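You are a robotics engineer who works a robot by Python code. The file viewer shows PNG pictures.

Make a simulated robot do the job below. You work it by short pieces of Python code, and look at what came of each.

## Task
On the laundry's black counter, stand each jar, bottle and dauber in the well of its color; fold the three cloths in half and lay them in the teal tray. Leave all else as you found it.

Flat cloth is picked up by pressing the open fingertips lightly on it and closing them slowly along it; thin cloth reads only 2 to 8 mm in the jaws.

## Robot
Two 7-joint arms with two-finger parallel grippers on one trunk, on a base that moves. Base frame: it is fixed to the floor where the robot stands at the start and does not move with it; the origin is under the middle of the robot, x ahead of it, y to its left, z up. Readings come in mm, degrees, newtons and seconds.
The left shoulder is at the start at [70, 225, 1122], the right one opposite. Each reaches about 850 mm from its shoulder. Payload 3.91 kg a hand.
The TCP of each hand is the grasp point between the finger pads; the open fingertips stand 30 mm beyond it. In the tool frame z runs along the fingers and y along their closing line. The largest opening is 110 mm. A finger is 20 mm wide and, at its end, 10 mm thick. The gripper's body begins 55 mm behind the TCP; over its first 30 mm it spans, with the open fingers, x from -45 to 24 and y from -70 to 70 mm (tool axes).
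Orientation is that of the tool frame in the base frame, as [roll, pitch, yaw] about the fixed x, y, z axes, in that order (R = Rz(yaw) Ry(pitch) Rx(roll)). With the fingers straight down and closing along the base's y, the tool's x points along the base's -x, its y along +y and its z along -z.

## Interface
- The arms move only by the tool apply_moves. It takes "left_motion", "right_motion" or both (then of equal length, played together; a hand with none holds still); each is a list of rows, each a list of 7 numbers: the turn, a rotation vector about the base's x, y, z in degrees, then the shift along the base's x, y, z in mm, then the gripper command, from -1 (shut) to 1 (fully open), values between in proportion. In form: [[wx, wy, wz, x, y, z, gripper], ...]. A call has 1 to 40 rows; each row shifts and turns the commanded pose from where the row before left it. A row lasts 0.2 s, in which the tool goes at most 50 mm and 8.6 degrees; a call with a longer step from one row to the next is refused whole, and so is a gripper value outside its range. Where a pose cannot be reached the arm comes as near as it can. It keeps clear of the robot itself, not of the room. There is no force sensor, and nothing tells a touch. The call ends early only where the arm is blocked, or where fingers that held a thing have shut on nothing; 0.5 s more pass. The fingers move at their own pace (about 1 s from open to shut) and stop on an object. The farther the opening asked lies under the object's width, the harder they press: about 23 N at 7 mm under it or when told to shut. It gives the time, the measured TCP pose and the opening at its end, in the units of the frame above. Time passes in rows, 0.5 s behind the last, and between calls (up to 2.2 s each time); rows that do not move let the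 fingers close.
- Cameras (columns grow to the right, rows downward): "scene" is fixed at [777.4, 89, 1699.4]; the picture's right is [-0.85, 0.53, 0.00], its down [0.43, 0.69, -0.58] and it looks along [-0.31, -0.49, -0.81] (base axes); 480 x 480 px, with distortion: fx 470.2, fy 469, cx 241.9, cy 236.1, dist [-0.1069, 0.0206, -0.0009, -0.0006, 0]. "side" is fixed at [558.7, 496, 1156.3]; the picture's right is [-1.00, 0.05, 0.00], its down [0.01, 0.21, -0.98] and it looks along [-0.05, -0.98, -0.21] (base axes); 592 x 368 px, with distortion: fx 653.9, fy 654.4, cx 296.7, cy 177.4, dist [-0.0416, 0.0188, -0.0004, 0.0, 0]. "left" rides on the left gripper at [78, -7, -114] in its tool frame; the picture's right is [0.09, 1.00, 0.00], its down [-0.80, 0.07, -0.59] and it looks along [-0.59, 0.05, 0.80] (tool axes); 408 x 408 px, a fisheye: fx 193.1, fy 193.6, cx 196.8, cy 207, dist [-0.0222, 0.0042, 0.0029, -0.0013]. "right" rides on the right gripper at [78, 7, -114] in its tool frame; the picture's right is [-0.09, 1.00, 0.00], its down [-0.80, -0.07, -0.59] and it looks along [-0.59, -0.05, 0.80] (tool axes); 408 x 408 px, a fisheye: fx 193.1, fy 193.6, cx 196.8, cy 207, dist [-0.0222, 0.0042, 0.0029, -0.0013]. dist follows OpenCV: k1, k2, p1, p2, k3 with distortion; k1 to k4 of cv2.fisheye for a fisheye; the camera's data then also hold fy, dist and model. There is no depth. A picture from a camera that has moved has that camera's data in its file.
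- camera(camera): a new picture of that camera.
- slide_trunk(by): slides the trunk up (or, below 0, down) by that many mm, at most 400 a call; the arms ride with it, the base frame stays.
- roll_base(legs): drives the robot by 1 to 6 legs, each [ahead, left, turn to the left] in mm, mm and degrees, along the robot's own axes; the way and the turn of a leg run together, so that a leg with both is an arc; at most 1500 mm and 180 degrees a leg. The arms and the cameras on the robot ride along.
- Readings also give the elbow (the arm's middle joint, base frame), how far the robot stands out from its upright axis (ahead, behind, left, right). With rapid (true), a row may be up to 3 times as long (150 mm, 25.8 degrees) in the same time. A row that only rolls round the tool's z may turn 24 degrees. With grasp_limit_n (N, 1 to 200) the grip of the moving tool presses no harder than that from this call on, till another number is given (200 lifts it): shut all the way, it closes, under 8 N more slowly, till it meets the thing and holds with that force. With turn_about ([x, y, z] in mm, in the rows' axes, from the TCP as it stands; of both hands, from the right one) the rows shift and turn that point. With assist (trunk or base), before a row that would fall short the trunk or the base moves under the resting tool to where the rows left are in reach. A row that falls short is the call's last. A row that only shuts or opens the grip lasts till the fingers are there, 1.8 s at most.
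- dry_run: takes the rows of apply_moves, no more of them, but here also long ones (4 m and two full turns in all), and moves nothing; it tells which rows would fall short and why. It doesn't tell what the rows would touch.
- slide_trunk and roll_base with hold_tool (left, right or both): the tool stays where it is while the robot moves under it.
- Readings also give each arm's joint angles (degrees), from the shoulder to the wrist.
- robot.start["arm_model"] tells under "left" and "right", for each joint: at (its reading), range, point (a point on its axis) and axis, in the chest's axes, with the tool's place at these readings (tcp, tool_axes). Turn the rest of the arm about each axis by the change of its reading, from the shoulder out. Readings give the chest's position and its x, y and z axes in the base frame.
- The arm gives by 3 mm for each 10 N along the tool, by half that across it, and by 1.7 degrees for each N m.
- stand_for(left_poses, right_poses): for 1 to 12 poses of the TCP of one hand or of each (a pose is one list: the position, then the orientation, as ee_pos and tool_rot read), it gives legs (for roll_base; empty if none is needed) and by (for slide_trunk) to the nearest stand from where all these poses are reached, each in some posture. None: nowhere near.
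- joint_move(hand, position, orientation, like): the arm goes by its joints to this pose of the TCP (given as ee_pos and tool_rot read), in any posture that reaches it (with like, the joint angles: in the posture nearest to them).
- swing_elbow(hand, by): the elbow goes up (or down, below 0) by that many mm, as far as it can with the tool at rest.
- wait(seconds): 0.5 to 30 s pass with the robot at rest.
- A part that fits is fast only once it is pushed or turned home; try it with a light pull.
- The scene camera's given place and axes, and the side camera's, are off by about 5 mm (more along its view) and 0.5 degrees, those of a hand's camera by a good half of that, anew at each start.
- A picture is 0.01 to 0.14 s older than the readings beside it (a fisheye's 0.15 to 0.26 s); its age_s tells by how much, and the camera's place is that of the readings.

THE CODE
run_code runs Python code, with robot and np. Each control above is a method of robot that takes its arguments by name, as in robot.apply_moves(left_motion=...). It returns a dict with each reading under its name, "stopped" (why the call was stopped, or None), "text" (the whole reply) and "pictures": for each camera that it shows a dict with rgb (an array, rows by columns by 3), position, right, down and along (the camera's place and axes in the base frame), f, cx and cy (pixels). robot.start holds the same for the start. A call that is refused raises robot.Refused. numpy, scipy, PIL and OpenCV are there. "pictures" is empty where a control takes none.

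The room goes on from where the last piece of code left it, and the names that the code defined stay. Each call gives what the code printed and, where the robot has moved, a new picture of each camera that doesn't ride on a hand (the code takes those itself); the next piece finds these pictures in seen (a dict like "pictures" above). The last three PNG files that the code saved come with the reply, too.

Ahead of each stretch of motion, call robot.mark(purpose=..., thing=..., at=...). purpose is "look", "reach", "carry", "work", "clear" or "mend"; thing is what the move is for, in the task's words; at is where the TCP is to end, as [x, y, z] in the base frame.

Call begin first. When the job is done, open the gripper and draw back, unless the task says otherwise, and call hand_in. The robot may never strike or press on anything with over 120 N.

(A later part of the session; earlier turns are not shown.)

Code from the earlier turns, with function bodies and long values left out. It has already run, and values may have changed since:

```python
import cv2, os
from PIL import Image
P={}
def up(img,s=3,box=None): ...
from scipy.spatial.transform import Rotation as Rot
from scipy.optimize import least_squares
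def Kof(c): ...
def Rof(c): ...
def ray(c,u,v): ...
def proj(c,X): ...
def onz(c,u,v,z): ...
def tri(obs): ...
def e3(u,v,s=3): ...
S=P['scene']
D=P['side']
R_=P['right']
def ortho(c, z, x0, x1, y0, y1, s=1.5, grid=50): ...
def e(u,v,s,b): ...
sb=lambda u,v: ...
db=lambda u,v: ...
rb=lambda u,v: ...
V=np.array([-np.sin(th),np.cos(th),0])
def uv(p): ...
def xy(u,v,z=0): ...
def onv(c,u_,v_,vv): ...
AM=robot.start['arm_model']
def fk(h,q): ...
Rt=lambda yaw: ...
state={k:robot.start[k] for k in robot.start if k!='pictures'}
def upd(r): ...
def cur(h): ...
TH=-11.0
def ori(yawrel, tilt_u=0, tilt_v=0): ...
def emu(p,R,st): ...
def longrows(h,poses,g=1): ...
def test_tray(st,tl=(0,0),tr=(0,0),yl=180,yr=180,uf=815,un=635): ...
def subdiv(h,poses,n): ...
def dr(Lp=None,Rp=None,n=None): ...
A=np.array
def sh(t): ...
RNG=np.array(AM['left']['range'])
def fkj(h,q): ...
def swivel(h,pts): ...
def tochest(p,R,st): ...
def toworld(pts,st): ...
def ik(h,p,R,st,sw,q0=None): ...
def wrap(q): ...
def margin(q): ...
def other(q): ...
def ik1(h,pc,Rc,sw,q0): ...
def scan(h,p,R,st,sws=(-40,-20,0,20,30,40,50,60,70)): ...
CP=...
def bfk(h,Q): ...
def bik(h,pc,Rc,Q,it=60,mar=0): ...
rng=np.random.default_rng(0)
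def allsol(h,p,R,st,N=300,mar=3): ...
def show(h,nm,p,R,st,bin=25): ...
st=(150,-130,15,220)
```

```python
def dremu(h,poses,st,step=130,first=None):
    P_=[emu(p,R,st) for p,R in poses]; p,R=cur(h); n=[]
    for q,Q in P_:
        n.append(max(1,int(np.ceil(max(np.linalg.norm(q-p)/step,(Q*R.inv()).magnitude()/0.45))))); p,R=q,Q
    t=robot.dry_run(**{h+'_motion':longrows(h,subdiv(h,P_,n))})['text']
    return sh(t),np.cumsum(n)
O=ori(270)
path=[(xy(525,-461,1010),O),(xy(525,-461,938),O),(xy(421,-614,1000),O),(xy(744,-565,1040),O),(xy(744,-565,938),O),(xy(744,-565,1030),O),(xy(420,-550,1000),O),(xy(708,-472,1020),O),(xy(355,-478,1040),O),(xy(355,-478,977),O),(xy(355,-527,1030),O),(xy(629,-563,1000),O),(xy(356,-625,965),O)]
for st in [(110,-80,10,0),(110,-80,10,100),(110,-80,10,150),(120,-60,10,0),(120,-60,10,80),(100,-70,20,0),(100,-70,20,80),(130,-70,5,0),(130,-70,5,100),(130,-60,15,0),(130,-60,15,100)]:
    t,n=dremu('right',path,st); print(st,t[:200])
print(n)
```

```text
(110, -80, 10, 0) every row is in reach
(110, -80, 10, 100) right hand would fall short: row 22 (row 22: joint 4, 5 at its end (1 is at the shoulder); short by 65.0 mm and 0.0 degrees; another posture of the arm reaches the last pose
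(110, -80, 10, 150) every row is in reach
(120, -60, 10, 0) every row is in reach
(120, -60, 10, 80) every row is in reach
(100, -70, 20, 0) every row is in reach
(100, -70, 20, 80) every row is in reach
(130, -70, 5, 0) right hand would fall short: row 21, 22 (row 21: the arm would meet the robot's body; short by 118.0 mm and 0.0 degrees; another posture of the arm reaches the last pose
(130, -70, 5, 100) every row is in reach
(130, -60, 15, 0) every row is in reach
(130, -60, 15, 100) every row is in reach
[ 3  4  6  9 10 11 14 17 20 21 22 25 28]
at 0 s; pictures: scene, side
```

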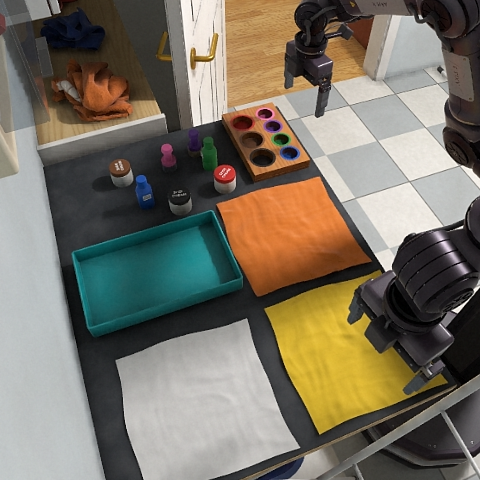

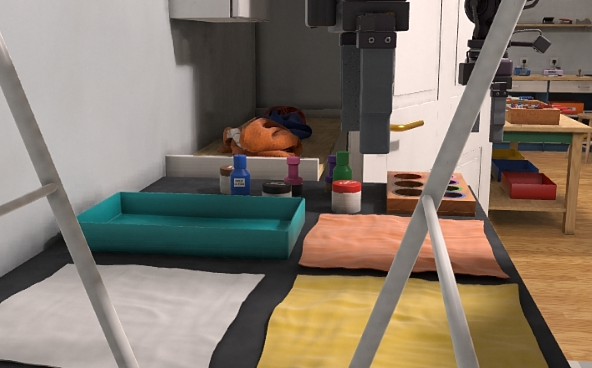

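```python
t,n=dremu('right',path,(100,-55,10.6,0)); print(t)
from scipy.interpolate import splprep, splev
def G(w): return float(np.clip(2*w/110-1,-1,1))
CMD={h:cur(h) for h in ('left','right')}; GR={'left':1.0,'right':1.0}
def blend(pts,r):
    pts=[np.array(p,float) for p in pts]; out=[pts[0]]
    for i in range(1,len(pts)-1):
        a,b,c=pts[i-1:i+2]; ri=r[i-1] if hasattr(r,'__len__') else r
        la,lc=np.linalg.norm(a-b),np.linalg.norm(c-b)
        da=min(ri,la*(1 if i==1 else .5)); dc=min(ri,lc*(1 if i==len(pts)-2 else .5))
        p0=b+(a-b)/la*da; p2=b+(c-b)/lc*dc
        for t in np.linspace(0,1,15): out.append((1-t)**2*p0+2*t*(1-t)*b+t*t*p2)
    out.append(pts[-1]); out=np.array(out)
    s=np.r_[0,np.cumsum(np.linalg.norm(np.diff(out,axis=0),axis=1))]
    return out,s
def profile(Ltot,vmax=42,v0=12,v1=8,acc=14,nmin=1):
    n=nmin
    while True:
        i=np.arange(n); v=np.minimum(vmax,np.minimum(v0+acc*i,v1+acc*(n-1-i)))
        if v.sum()>=Ltot: break
        n+=1
    return np.cumsum(v)/v.sum()
def plan(h,pts,R1=None,g1=None,r=35,rotspan=(0,1),gspan=(0,1),nmin=1,**k):
    p0,R0=CMD[h]; R1=R0 if R1 is None else R1; g0=GR[h]; g1=g0 if g1 is None else g1
    c,s=blend([p0]+list(pts),r); rv=(R1*R0.inv()).as_rotvec()
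    while True:
        f=profile(s[-1],nmin=nmin,**k)
        fr=np.clip((f-rotspan[0])/(rotspan[1]-rotspan[0]),0,1)
        if np.degrees(np.linalg.norm(rv))*np.diff(np.r_[0,fr]).max()<8.4: break
        nmin=len(f)+1
    fg=np.clip((f-gspan[0])/(gspan[1]-gspan[0]),0,1)
    return [(np.array([np.interp(a*s[-1],s,c[:,j]) for j in range(3)]),Rot.from_rotvec(rv*b)*R0,g0+(g1-g0)*d) for a,b,d in zip(f,fr,fg)]
def torows(h,tr):
    p,R=CMD[h]; rows=[]
    for q,Q,g in tr:
        rows.append([float(x) for x in list(np.degrees((Q*R.inv()).as_rotvec()))+list(q-p)+[g]]); p,R=q,Q
    return rows
LOG=[]
def go(left=None,right=None,check=True,**kw):
    trs={h:t for h,t in (('left',left),('right',right)) if t}
    a={h+'_motion':torows(h,t) for h,t in trs.items()}
    if check:
        t=robot.dry_run(**a)['text']
        if 'fall short' in t: print('DRY:',sh(t)); raise RuntimeError('dry run failed')
    r=upd(robot.apply_moves(**a,**kw))
    for h,t in trs.items():
        CMD[h]=(t[-1][0],t[-1][1]); GR[h]=t[-1][2]; p,R=cur(h)
        print(h,'uv',uv(p),'err',p-t[-1][0],'rot err %.1f'%np.degrees((R*t[-1][1].inv()).magnitude()),'gap',r[h+'_finger_gap'],'q',r[h+'_joint angles'],'elbow',uv(r[h+'_elbow']).round(0))
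        LOG.append((h,dict(state)))
    print('t',r['clock'],'stopped',r['stopped'],'chest z',r['chest position'][2])
    if r['stopped']: print(r['text'])
    return r
def sync():
    for h in ('left','right'): CMD[h]=cur(h)
PICS=[]
def snap(c,tag=''):
    p=robot.camera(camera=c)['pictures'][c]; p['name']=c; p['tag']=tag
    if c in ('left','right'): p['tcp']=cur(c); p['gap']=state[c+'_finger_gap']
    PICS.append(p); return p
for c in P:
    P[c]['name']=c; P[c]['tag']='start'
    if c in ('left','right'): P[c]['tcp']=cur(c); P[c]['gap']=110
    PICS.append(P[c])
if 'every row' in t:
    robot.mark(purpose='reach',thing='red jar',at=[427,-553,1000])
    r=upd(robot.roll_base(legs=[[88,-72,0]])); print(r['text']); sync()
```

```text
every row is in reach
clock: 1.8
left_ee_pos: [571.9, -87.7, 1107.9]
left_tool_rot: [179.9, -0.1, 179.9]
left_finger_gap: 110.0
left_joint angles: [156.8, -6.0, -140.6, 85.3, -31.3, 70.2, -171.1]
left_elbow: [289.0, 109.0, 1389.0]
right_ee_pos: [278.8, -661.3, 1024.8]
right_tool_rot: [179.9, -0.2, -180.0]
right_finger_gap: 110.0
right_joint angles: [155.8, 7.9, 93.7, 113.1, 39.1, 50.5, 126.1]
right_elbow: [279.0, -358.0, 1390.0]
trunk travel left (down, up): [-617.0, 323.0]
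robot x, y, heading: [85.9, -71.5, -0.3]
stands out: [530.0, 260.0, 280.0, 660.0]
chest position: [90.7, -74.6, 1121.6]
chest axes: [[1.0, -0.001, -0.0031], [0.001, 1.0, 0.0021], [0.0031, -0.0021, 1.0]]
at 2 s; pictures: scene, side
```

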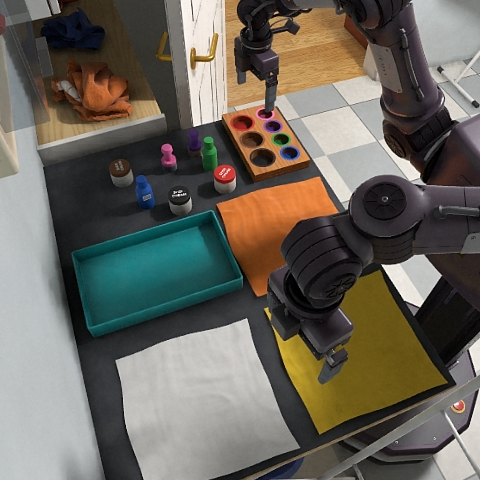

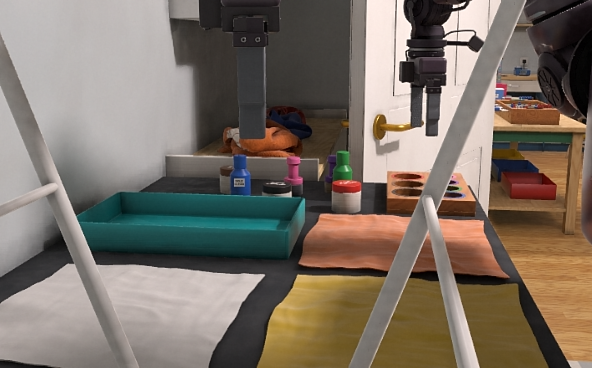

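```python
a=snap('right','over rack'); snap('scene','s1'); snap('side','s1'); snap('left','s1')
robot.mark(purpose='reach',thing='red jar',at=[427,-553,1005])
r=go(right=plan('right',[A([427,-553,1005.])],ori(270),G(72)))
b=snap('right','pre red')
Image.fromarray(np.hstack([up(a['rgb'],3,(54,40,354,260)),up(b['rgb'],3,(54,40,354,260))])).save('a.png')
```

```text
right uv [ 523.4 -460.6 1005.7] err [-1.1  1.   0.7] rot err 0.3 gap 72.0 q [143.0, -8.9, 109.4, 115.3, 56.1, 42.6, 80.7] elbow [ 387. -199. 1357.]
t 5.3 stopped None chest z 1121.6
at 5 s; pictures: scene, side, a.png
```

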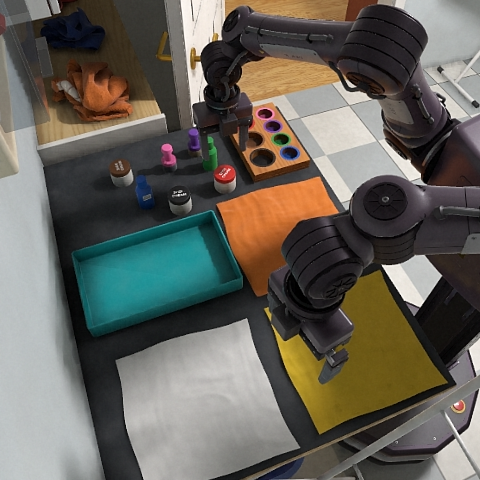

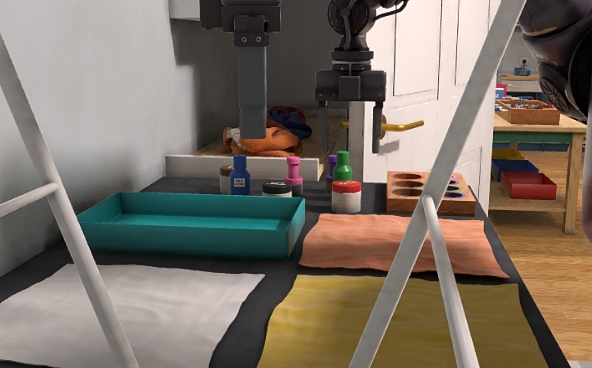

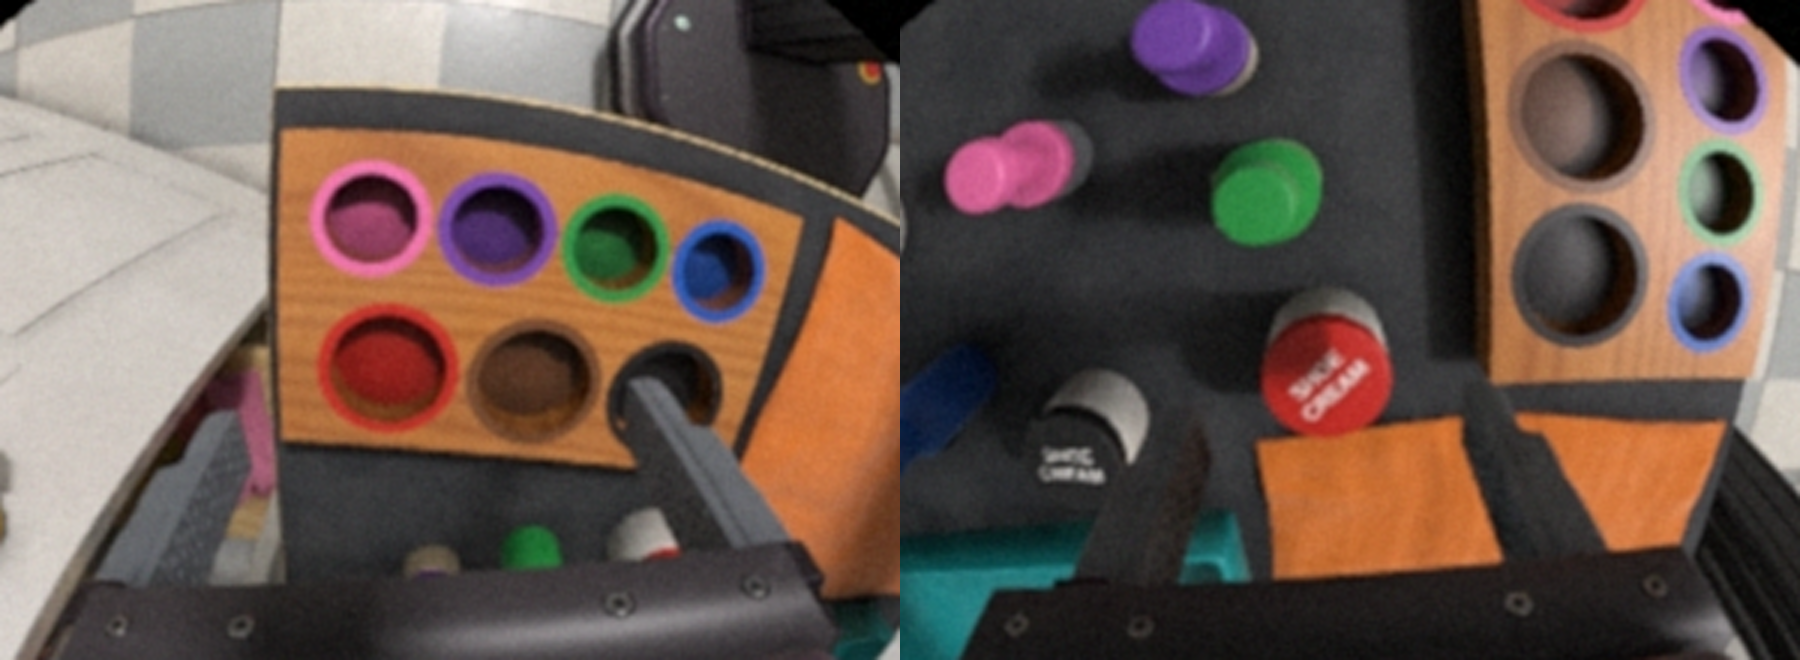

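```python
from scipy.ndimage import map_coordinates, gaussian_filter
from scipy.spatial import ConvexHull
CAL={n:np.zeros(6) for n in ('scene','side','left','right')}
def cal(c,d=None):
    d=CAL[c['name']] if d is None else d
    Rm=Rof(c); R2=cv2.Rodrigues(np.radians(d[3:]))[0]@Rm
    o=dict(c); o['position']=c['position']+Rm.T@d[:3]; o['right'],o['down'],o['along']=R2; return o
# model parameters
M={'zr':np.array([908.]),'z0':np.array([881.]),'Rw':np.array([31.,26.]),'rw':np.array([24.,19.]),
   'jar':np.array([23.5,46.,13.]),'bot':np.array([10.5,84.,24.,16.5,45.]),'dau':np.array([11.5,67.,14.,16.5,28.,9.])}
for k,p in {'pink':(230.4,-681.6),'purple':(239.6,-633.2),'green':(248.4,-585.2),'blue':(256.7,-536.9),'red':(296.4,-683.5),'brown':(307.9,-620.6),'black':(320,-557)}.items(): M['w_'+k]=np.array(p,float)
for k,p in {'red':(427,-553.4),'black':(542.9,-549.6),'blue':(604.6,-598.2),'pink':(510.3,-672.4),'green':(426.1,-626.2),'purple':(435.5,-681.5),'brown':(622.1,-697.4)}.items(): M['o_'+k]=np.array(p,float)
KIND={'red':'jar','black':'jar','brown':'jar','blue':'bot','green':'bot','pink':'dau','purple':'dau'}
def circles(f,M):
    k=f[2:]; x,y=M[f]
    if f[0]=='w':
        r=M['Rw'] if KIND[k]=='jar' else M['rw']; return [[(x,y,M['zr'][0],r[0])],[(x,y,M['zr'][0],r[1])]]
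    z=M['z0'][0]; m=M[KIND[k]]
    if KIND[k]=='jar': return [[(x,y,z+m[1],m[0]),(x,y,z+m[1]-m[2],m[0])]]
    if KIND[k]=='bot': return [[(x,y,z+m[1],m[0]),(x,y,z+m[1]-m[2],m[0])],[(x,y,z+m[4],m[3]),(x,y,z,m[3])]]
    return [[(x,y,z+m[1],m[0]),(x,y,z+m[1]-m[2],m[0])],[(x,y,z+m[4],m[3]),(x,y,z+m[4]-m[5],m[3])]]
ANG=np.linspace(0,2*np.pi,48,endpoint=False)
def cpts(cs): return np.concatenate([np.c_[x+r*np.cos(ANG),y+r*np.sin(ANG),np.full(48,z)] for x,y,z,r in cs])
def overlay(c,s=4,box=None,feats=None):
    box=box or (0,0,c['rgb'].shape[1],c['rgb'].shape[0]); im=up(c['rgb'],s,box).copy(); cc=cal(c)
    for f in feats or [k for k in M if k[:2] in('w_','o_')]:
        for cs in circles(f,M):
            q=proj(cc,cpts(cs)); q=q[ConvexHull(q).vertices]
            for u_,v_ in q: cv2.circle(im,(int(round((u_-box[0]+.5)*s-.5)),int(round((v_-box[1]+.5)*s-.5))),1,(255,255,0),-1)
    return im
Image.fromarray(np.hstack([overlay(a,3,(54,40,354,260)),overlay(b,3,(54,40,354,260))])).save('a.png')
Image.fromarray(overlay(S,7,(95,90,325,225))).save('b.png')
Image.fromarray(overlay(D,6,(205,135,495,230))).save('c.png')
```

```text
at 5 s; pictures: a.png, b.png, c.png
```

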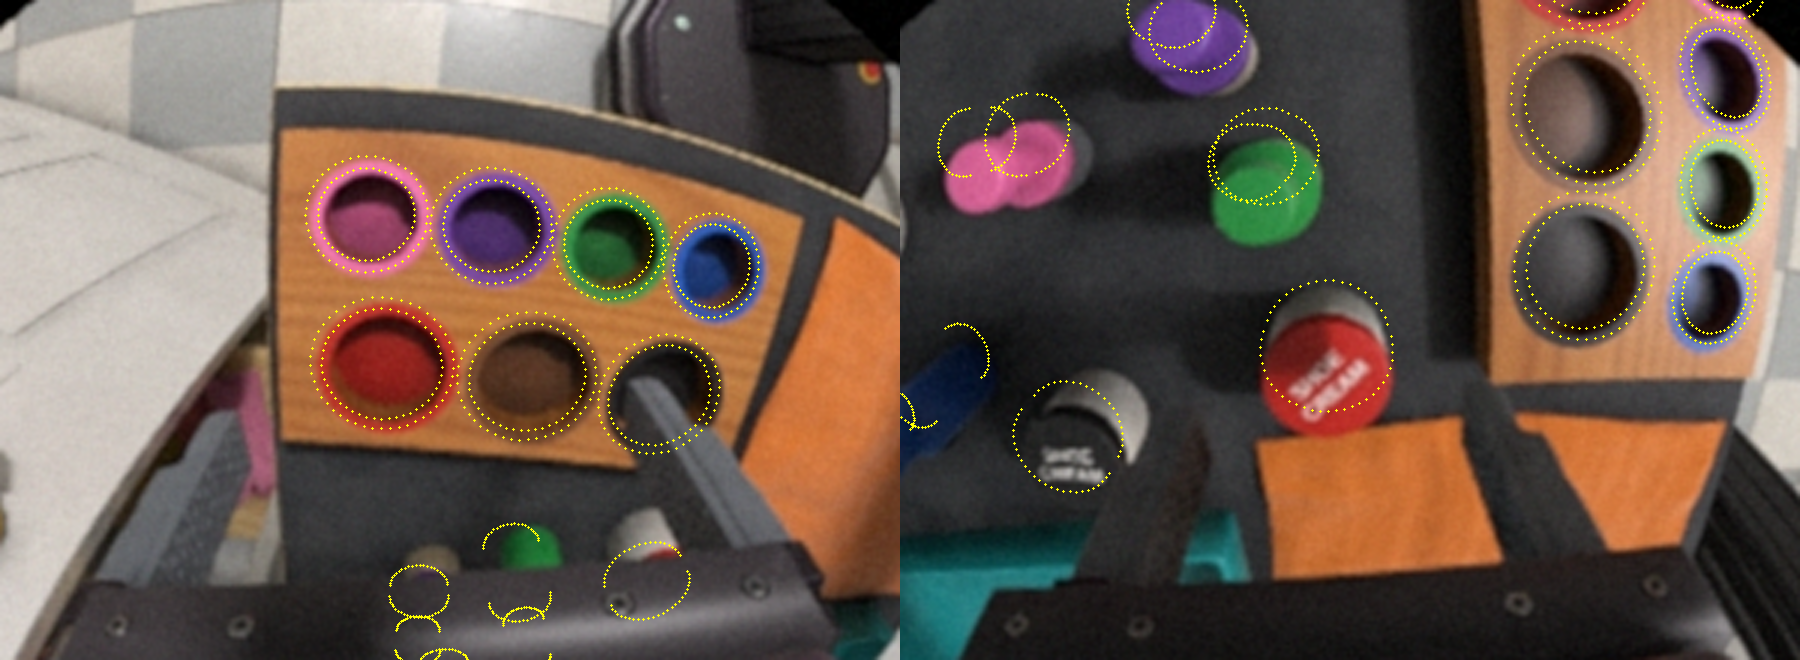

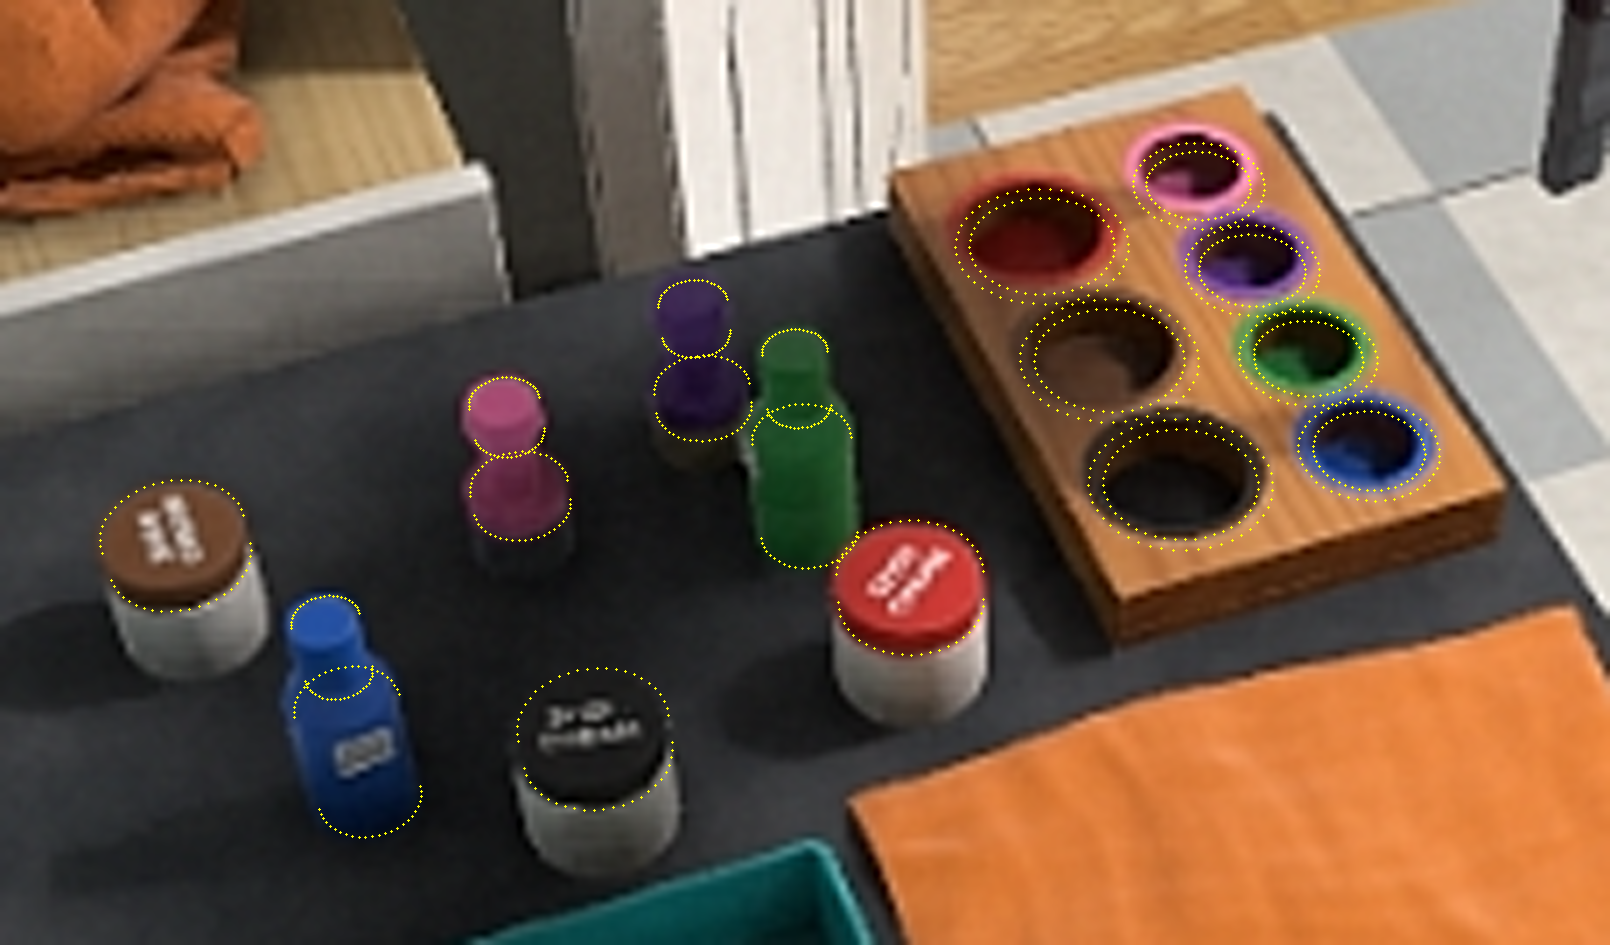

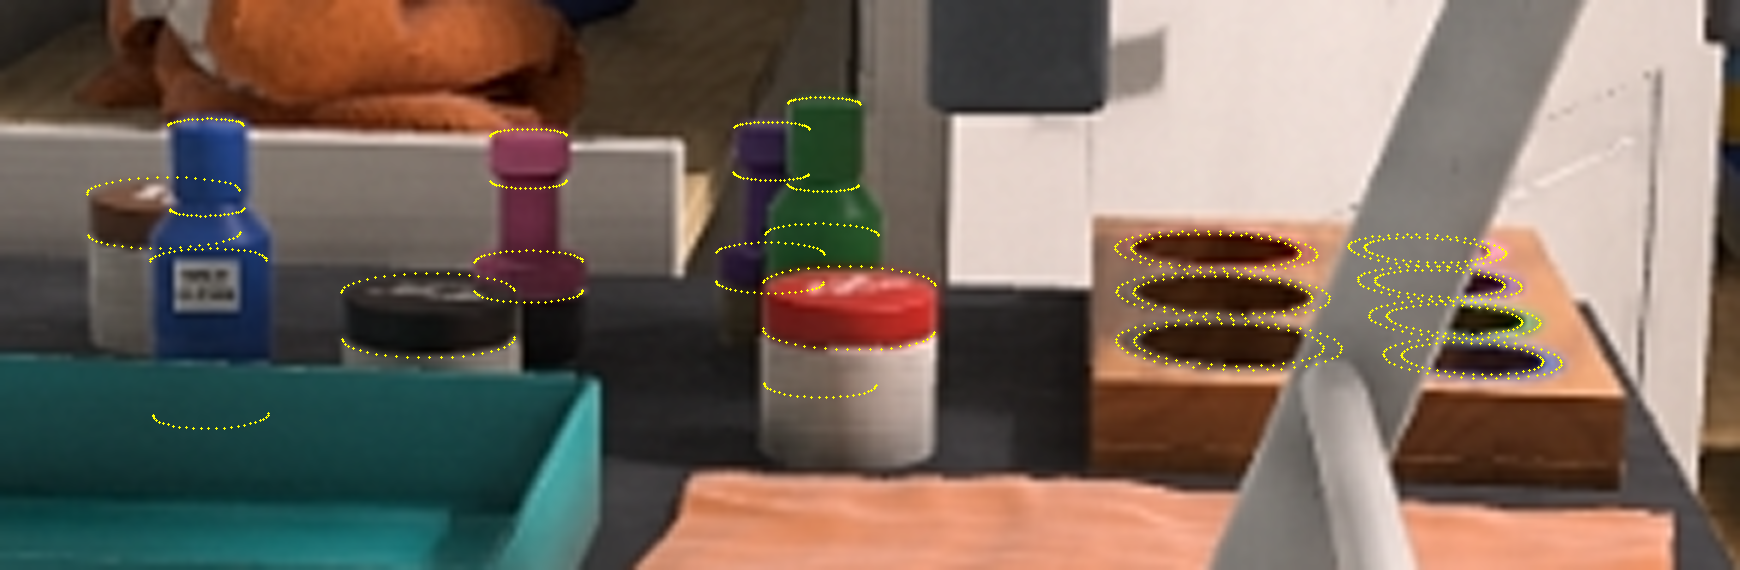

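```python
import itertools
for k in KIND: M['o_'+k]+=V[:2]*9.5
M['Rw']=np.array([29.5,24.5]); M['rw']=np.array([23.5,18.5])
CAL['scene']=np.array([0,0,0,0.,0,0]); CAL['side']=np.zeros(6)
def gmask(c):
    m=np.zeros(c['rgb'].shape[:2],np.uint8)
    if c['name'] in('left','right'):
        poly=[(0,262),(75,236),(90,228),(320,218),(408,250),(408,408),(0,408)] if c['name']=='right' else [(0,250),(70,216),(320,232),(408,262),(408,408),(0,408)]
        cv2.fillPoly(m,[np.array(poly)],1); p,R=c['tcp']; g=c['gap']/2
        for s in(1,-1):
            for (ya,yb,za,zb) in((g-1,g+12,-5,32),(g-1,g+22,-60,-3)):
                B=np.array(list(itertools.product((-12,12),(s*ya,s*yb),(za,zb))),float)
                q=proj(cal(c),R.apply(B)+p); cv2.fillConvexPoly(m,cv2.convexHull(q.round().astype(np.int32)),1)
        yy,xx=np.indices(m.shape); m[np.hypot(xx-200,yy-207)>200]=1
        m=cv2.dilate(m,np.ones((5,5),np.uint8))
    for poly in c.get('block',[]): cv2.fillPoly(m,[np.array(poly)],1)
    return m
def edges(c,feats,rngpx=3.0,allf=None):
    cc=cal(c); lab=cv2.cvtColor(c['rgb'],cv2.COLOR_RGB2LAB).astype(float); lab[...,0]*=0.6
    lab=np.stack([gaussian_filter(lab[...,i],0.7) for i in range(3)],-1); m=gmask(c); out=[]
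    allf=allf or feats
    occ=[]
    for f in allf:
        if f[0]=='o':
            cs=circles(f,M); x,y=M[f]; z=M['z0'][0]
            if KIND[f[2:]]=='jar': parts=[[cs[0][0],(x,y,z,cs[0][0][3])]]
            else: parts=[cs[0],[cs[1][0],(x,y,z,cs[1][0][3])],[(x,y,cs[0][1][2],9),(x,y,cs[1][0][2],16.5 if KIND[f[2:]]=='bot' else 9)]]
            for j,pp in enumerate(parts): occ.append((f,j,np.linalg.norm(cc['position'][:2]-M[f]),cv2.convexHull(proj(cc,cpts(pp)).astype(np.float32))))
    for f in feats:
        for j,cs in enumerate(circles(f,M)):
            if f[0]=='w' and j==1 and c['name']=='none': continue
            X=cpts(cs); q=proj(cc,X); hv=ConvexHull(q).vertices
            for a_,i in enumerate(hv):
                i0=i-i%48; t=q[i0+(i+1)%48]-q[i0+(i-1)%48]; n=np.array([t[1],-t[0]])/np.linalg.norm(t); u_,v_=q[i]
                if not(4<u_<m.shape[1]-5 and 4<v_<m.shape[0]-5) or m[int(v_),int(u_)]: continue
                dme=np.linalg.norm(cc['position'][:2]-M[f]); bad=False
                for g,jj,dd,hull in occ:
                    if (g!=f and (dd<dme or f[0]=='w')) or (g==f and KIND[f[2:]]!='jar' and jj!=j):
                        if cv2.pointPolygonTest(hull,(float(u_),float(v_)),True)>-1.5: bad=True;break
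                if bad: continue
                s=np.arange(-rngpx-.5,rngpx+.51,0.25); pr=np.stack([map_coordinates(lab[...,k],[v_+s*n[1],u_+s*n[0]],order=1) for k in range(3)],1)
                g=np.linalg.norm(pr[4:]-pr[:-4],axis=1); ss=s[2:-2]
                pk=[k for k in range(1,len(g)-1) if g[k]>=g[k-1] and g[k]>g[k+1] and g[k]>3.0]
                if not pk: continue
                k=max(pk,key=lambda k:g[k]/(1+(ss[k]/rngpx*1.5)**2)); d=0.5*(g[k-1]-g[k+1])/(g[k-1]-2*g[k]+g[k+1])
                out.append((f,j,i,q[i]+n*(ss[k]+d*.25),n))
    return out
def fit(views,free,cams=(),its=(4,3,2,1.5),verbose=True):
    for rp in its:
        E=[(c,edges(c,fs,rp,c.get('present'))) for c,fs in views]
        grp=[]
        for c,es in E:
            d={}
            for f,j,i,p,n in es: d.setdefault((f,j),[]).append((i,p,n))
            grp.append((c,{k:(np.array([x[0] for x in v]),np.array([x[1] for x in v]),np.array([x[2] for x in v])) for k,v in d.items()}))
        x0=np.concatenate([M[k] for k in free]+[CAL[n] for n in cams]); M0={k:M[k].copy() for k in free}
        def unpack(x):
            MM=dict(M); i=0
            for k in free: MM[k]=x[i:i+len(M[k])]; i+=len(M[k])
            CC=dict(CAL)
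            for n in cams: CC[n]=x[i:i+6]; i+=6
            return MM,CC
        def res(x,split=False):
            MM,CC=unpack(x); out=[]
            for c,d in grp:
                if not d: out.append(np.zeros(0)); continue
                cc=cal(c,CC[c['name']]); X=np.concatenate([cpts(circles(f,MM)[j])[v[0]] for (f,j),v in d.items()])
                pp=np.concatenate([v[1] for v in d.values()]); nn=np.concatenate([v[2] for v in d.values()])
                out.append(((proj(cc,X)-pp)*nn).sum(1))
            if split: return out
            pri=[CC[n]/(np.array([5,5,8,.5,.5,.5]) if n in('scene','side') else np.array([2,2,2,.3,.3,.3]))*1.0 for n in cams]+[(MM[k]-M0[k])*0.1 for k in free]
            return np.concatenate(out+pri)
        o=least_squares(res,x0,loss='soft_l1',f_scale=0.4,max_nfev=25)
        MM,CC=unpack(o.x); rr=res(o.x,True)
        for k in free: M[k]=MM[k].copy()
        for n in cams: CAL[n]=CC[n].copy()
    if verbose:
        for (c,_),r_ in zip(grp,rr): print(c['name'],c['tag'],len(r_),'med abs %.2f'%np.median(np.abs(r_)) if len(r_) else '')
        for k in free: print(k,M[k], uv(M[k]) if k[1]=='_' else '')
        for n in cams: print(n,np.array2string(CAL[n],precision=2))
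W=['w_'+k for k in KIND]; OB=['o_'+k for k in KIND]
D['block']=[[(448,125),(476,125),(432,235),(400,235)],[(420,190),(440,190),(450,235),(420,235)],[(60,190),(120,189),(306,195),(306,260),(60,260)]]
fit([(a,W),(b,W+['o_red','o_green','o_pink','o_purple']),(R_,W)],W+['o_red','o_green','o_pink','o_purple','zr'],its=(3,2))
fit([(S,W),(D,W)],[],['scene','side'],its=(2.5,2))
VIEWS=[(a,W),(b,W+OB),(R_,W),(S,W+OB),(D,W+OB)]
fit(VIEWS,W+OB+['zr','Rw','rw','jar','bot','dau','z0'],['right','scene','side'],its=(3,2,1.5))
Image.fromarray(np.hstack([overlay(a,3,(54,40,354,260)),overlay(b,3,(54,40,354,260))])).save('a.png')
Image.fromarray(overlay(S,7,(95,90,325,225))).save('b.png')
Image.fromarray(overlay(D,6,(205,135,495,230))).save('c.png')
```

```text
right over rack 541 med abs 0.48
right pre red 570 med abs 0.55
right start 428 med abs 0.42
w_red [ 297.8 -681.9] [ 422.5 -612.5]
w_black [ 320.7 -555.6] [ 420.9 -484.1]
w_brown [ 309.3 -618.7] [ 421.6 -548.3]
w_blue [ 258.3 -534.8] [ 355.6 -475.7]
w_green [ 250.1 -582.4] [ 356.6 -524. ]
w_pink [ 232.4 -680.2] [ 357.9 -623.4]
w_purple [ 241.2 -630.9] [ 357.2 -573.3]
o_red [ 430.4 -541.7] [ 525.8 -449.6]
o_green [ 429.  -614.5] [ 538.3 -521.4]
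o_pink [ 513.1 -660.2] [ 629.6 -550.2]
o_purple [ 437.1 -672.8] [ 557.4 -577. ]
zr [907.6] 
scene start 559 med abs 0.74
side start 341 med abs 0.35
scene [ 2.89 -0.71  0.14  0.21  0.02  0.45]
side [ 1.57 -0.68  8.48  0.09  0.04 -0.  ]
right over rack 591 med abs 0.20
right pre red 772 med abs 0.18
right start 421 med abs 0.21
scene start 897 med abs 0.21
side start 589 med abs 0.29
w_red [ 300.6 -680.2] [ 424.8 -610.3]
w_black [ 322.5 -553.1] [ 422.1 -481.4]
w_brown [ 311.6 -616.6] [ 423.5 -545.8]
w_blue [ 259.3 -533. ] [ 356.2 -473.7]
w_green [ 251.  -581.9] [ 357.4 -523.3]
w_pink [ 234.1 -679.9] [ 359.5 -622.7]
w_purple [ 242.5 -630.7] [ 358.4 -572.8]
o_red [ 430.1 -540.9] [ 525.4 -448.9]
o_black [ 544.4 -537.6] [ 637.  -423.8]
o_brown [ 622.9 -679.7] [ 741.2 -548.4]
o_blue [ 605.1 -584.2] [ 705.5 -458. ]
o_green [ 429.3 -613.1] [ 538.4 -519.9]
o_pink [ 513.2 -657.7] [ 629.2 -547.7]
o_purple [ 437.9 -671. ] [ 557.9 -575.2]
zr [908.5] 
Rw [30.5 25.2] 
rw [23.9 18. ] 
jar [23.3 42.4 10.8] 
bot [10.  81.9 24.  17.2 45. ] 
dau [11.5 63.8 15.2 16.7 25.4  7.8] 
z0 [885.2] 
right [-0.64  0.07 -0.11  0.33 -0.47  0.45]
scene [ 7.81  0.88 11.22  0.23  0.14  0.62]
side [ 5.1  -0.76 -0.14  0.09  0.38  0.11]
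at 5 s; pictures: a.png, b.png, c.png
```

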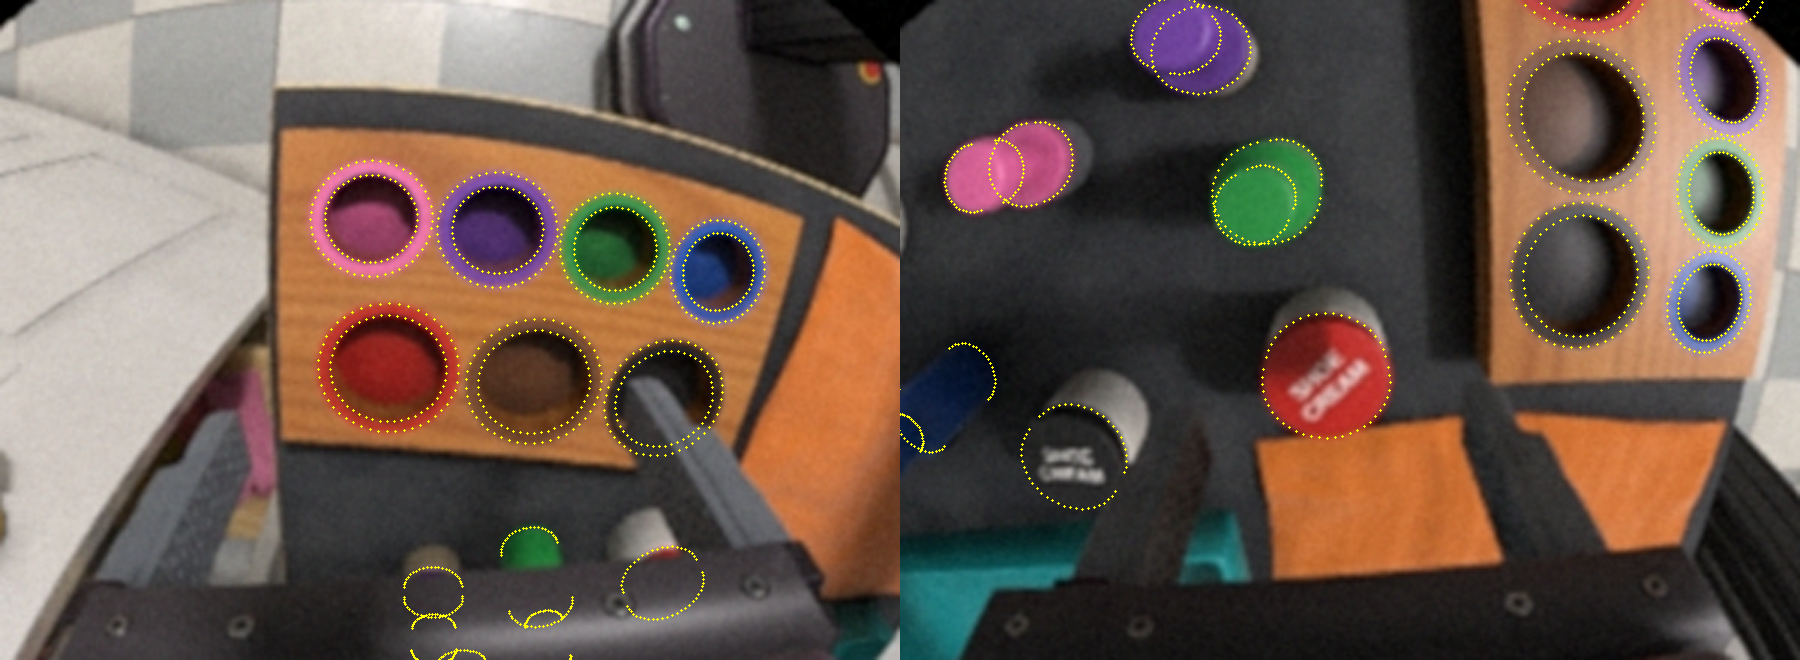

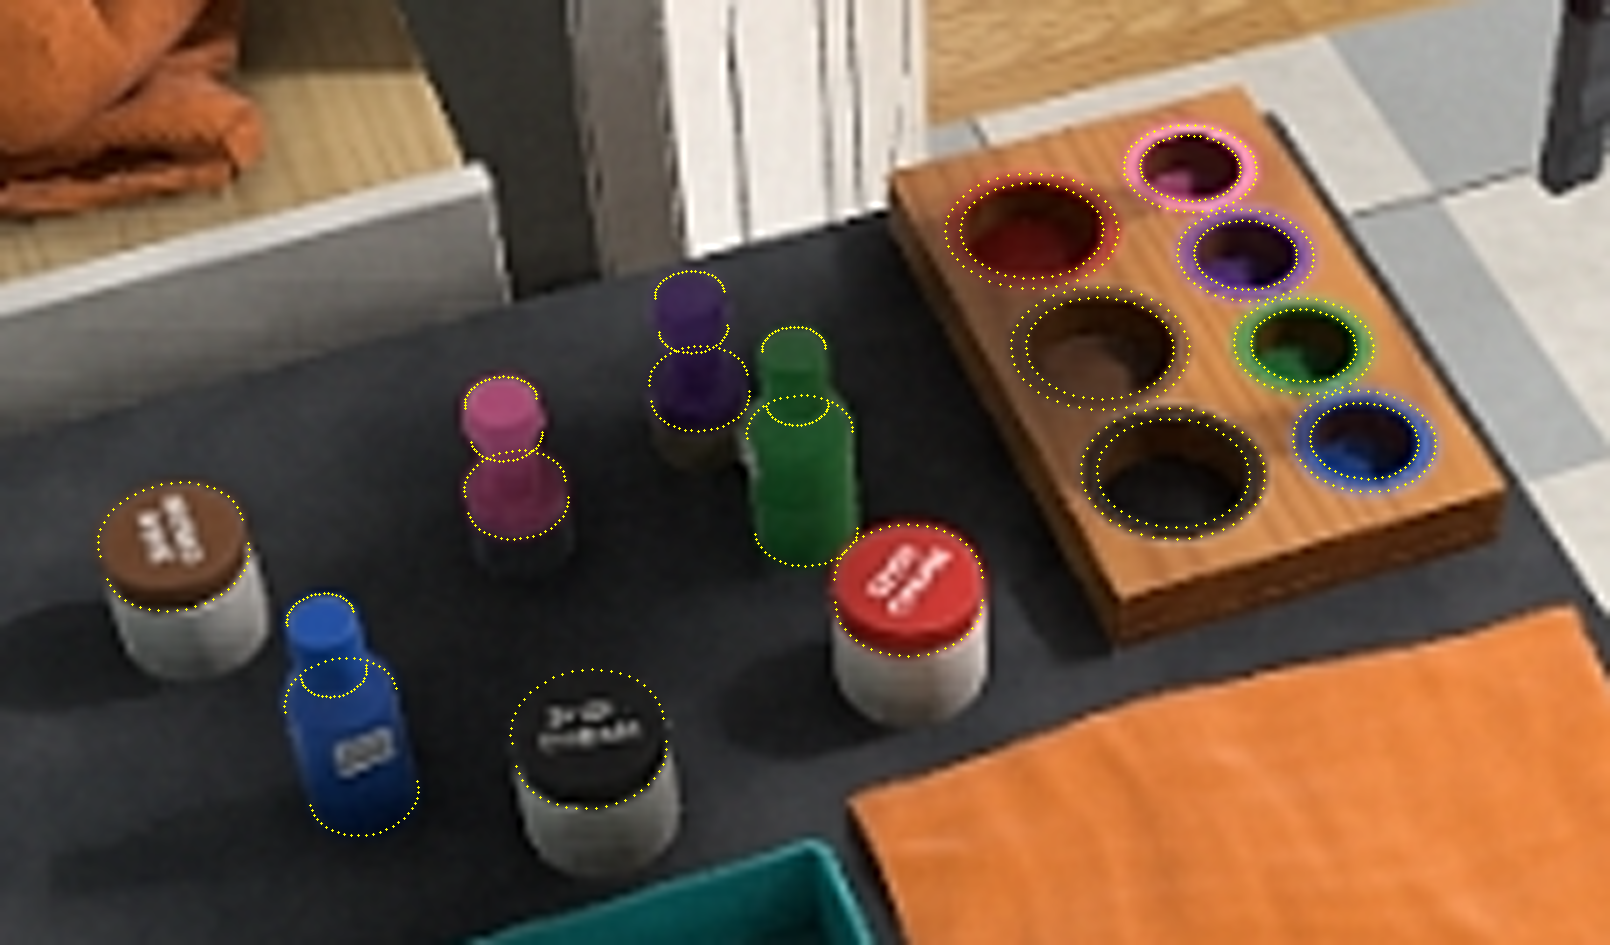

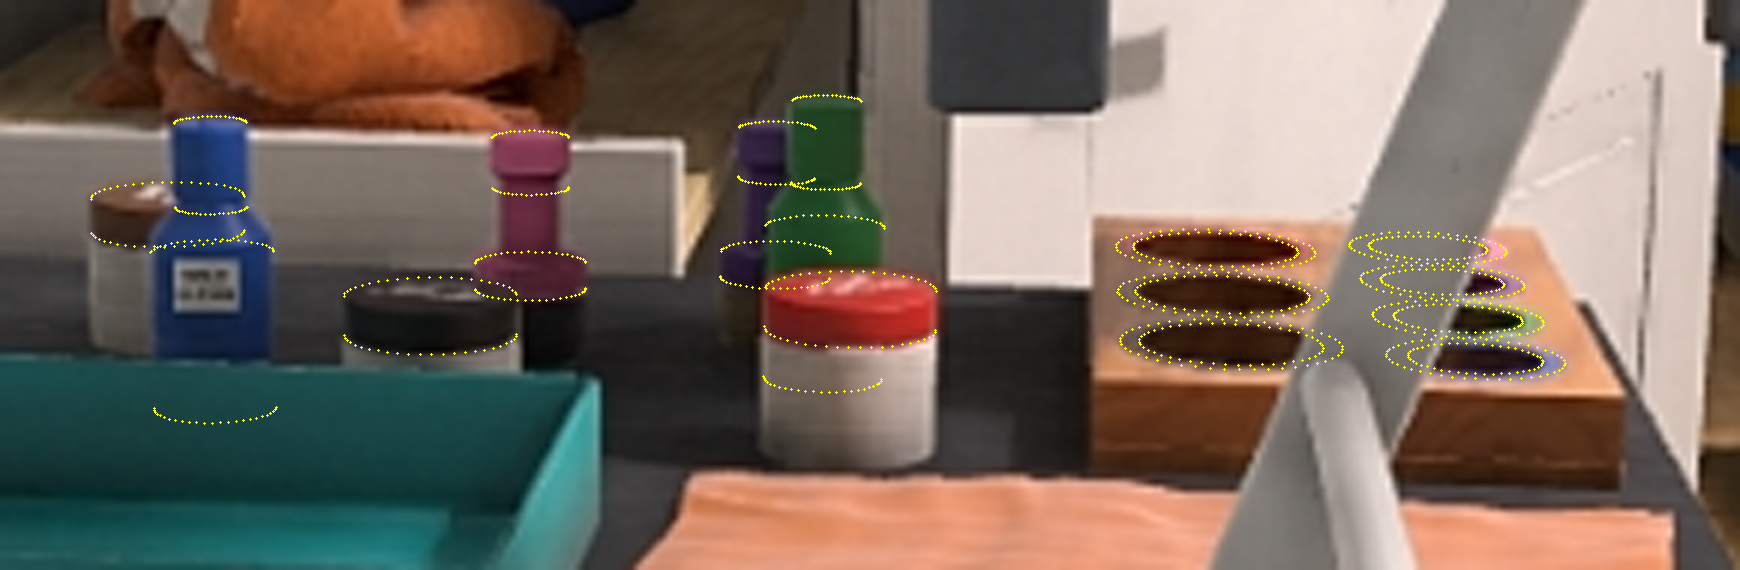

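```python
def grip(h,g,**kw):
    p,R=CMD[h]; return go(**{h:[(p,R,g)]},check=False,**kw)
def ferr(h): return cur(h)[0]-CMD[h][0]
tgt=np.r_[M['o_red'],941.]
robot.mark(purpose='reach',thing='red jar',at=list(map(float,tgt)))
e0=ferr('right'); t2=tgt-e0
tr=plan('right',[t2+[0,0,35],t2],g1=G(62),r=25,vmax=30)
tr.append((t2,tr[-1][1],-1.0))
r=go(right=tr,grasp_limit_n=12)
c=snap('right','grip red')
Image.fromarray(overlay(c,4,(54,40,354,260))).save('a.png')
```

```text
right uv [ 525.5 -449.3  941.1] err [-1.1  0.6  0.8] rot err 0.5 gap 47.5 q [136.7, -7.3, 114.8, 118.3, 52.1, 32.6, 79.4] elbow [ 415. -202. 1334.]
t 7.4 stopped None chest z 1121.7
at 7 s; pictures: scene, side, a.png
```

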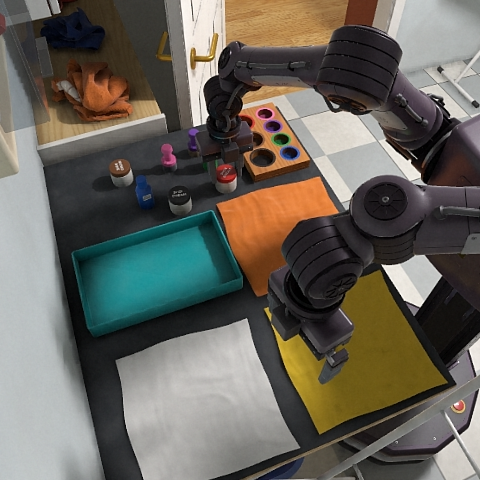

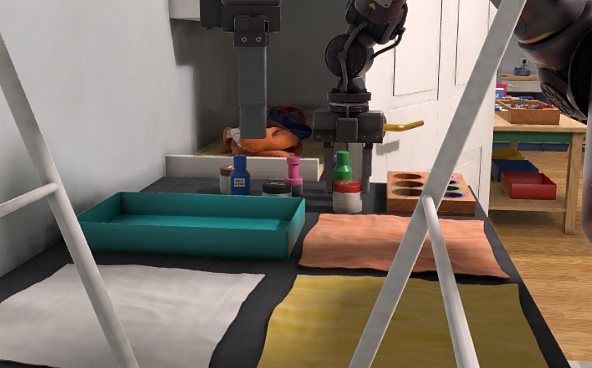

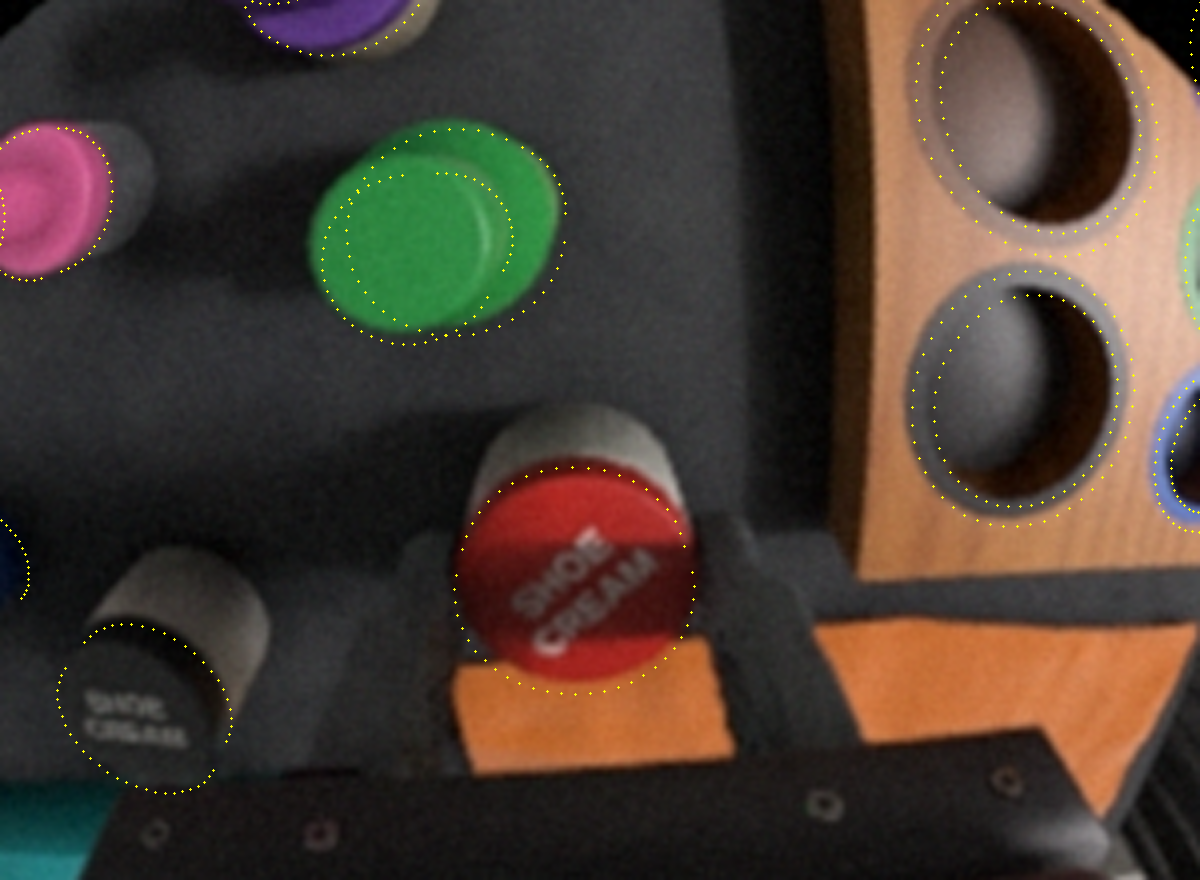

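```python
r=robot.camera(camera='right'); print(r['text']); print({k:v for k,v in r['pictures']['right'].items() if k!='rgb'}); print({k:v for k,v in c.items() if k!='rgb'})
c2=snap('right','grip red 2')
g1=cv2.cvtColor(c['rgb'],cv2.COLOR_RGB2GRAY).astype(np.float32)[40:220,60:340]; g2=cv2.cvtColor(c2['rgb'],cv2.COLOR_RGB2GRAY).astype(np.float32)[40:220,60:340]
print(cv2.phaseCorrelate(g1,g2), np.abs(g1-g2).mean())
for p in (R_,a,b,c,c2):
    pos,R=p['tcp']; print(p['tag'],R.inv().apply(p['position']-pos), np.array2string(R.inv().apply(p['along']),precision=4),np.array2string(R.inv().apply(p['right']),precision=4),R.as_euler('xyz',degrees=True),p['age_s'])
```

```text
taken
{'position': array([ 409.1, -617.3, 1054.1]), 'right': array([-1. ,  0.3,  0. ]), 'down': array([0.2, 0.8, 0.6]), 'along': array([ 0.2,  0.6, -0.8]), 'f': 193.1, 'cx': 196.8, 'cy': 207.0, 'fy': 193.6, 'dist': array([-0.,  0.,  0., -0.]), 'model': 'fisheye', 'age_s': 0.226}
{'position': array([ 409.1, -617.3, 1054.1]), 'right': array([-1. ,  0.3,  0. ]), 'down': array([0.2, 0.8, 0.6]), 'along': array([ 0.2,  0.6, -0.8]), 'f': 193.1, 'cx': 196.8, 'cy': 207.0, 'fy': 193.6, 'dist': array([-0.,  0.,  0., -0.]), 'model': 'fisheye', 'age_s': 0.226, 'name': 'right', 'tag': 'grip red', 'tcp': (array([ 430.1, -541.3,  941.1]), Rotation.from_matrix(array([[-0.2, -1. , -0. ],
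                            [-1. ,  0.2,  0. ],
                            [-0. ,  0. , -1. ]]))), 'gap': 47.5}
((0.014824628973769904, 0.00921639077682812), 1.0735158187371714) 2.3498015
start [  77.4    7.1 -113.6] [-0.591  -0.0539  0.8049] [-0.0895  0.996   0.0009] [ 179.9   -0.1 -180. ] 0.247
over rack [  77.3    7.1 -113.7] [-0.5918 -0.0538  0.8043] [-0.0905  0.9959  0.    ] [ 179.9   -0.2 -180. ] 0.258
pre red [  77.7    6.  -113.6] [-0.5923 -0.0513  0.8041] [-0.0891  0.9961 -0.0021] [ 179.9    0.2 -101.2] 0.259
grip red [  77.8    6.  -113.5] [-0.5919 -0.0515  0.8044] [-0.0891  0.9961 -0.0018] [ 179.9    0.4 -101.2] 0.226
grip red 2 [  77.8    6.  -113.5] [-0.5919 -0.0515  0.8044] [-0.0891  0.9961 -0.0018] [ 179.9    0.4 -101.2] 0.226
at 7 s; pictures: none, as the robot has not moved
```

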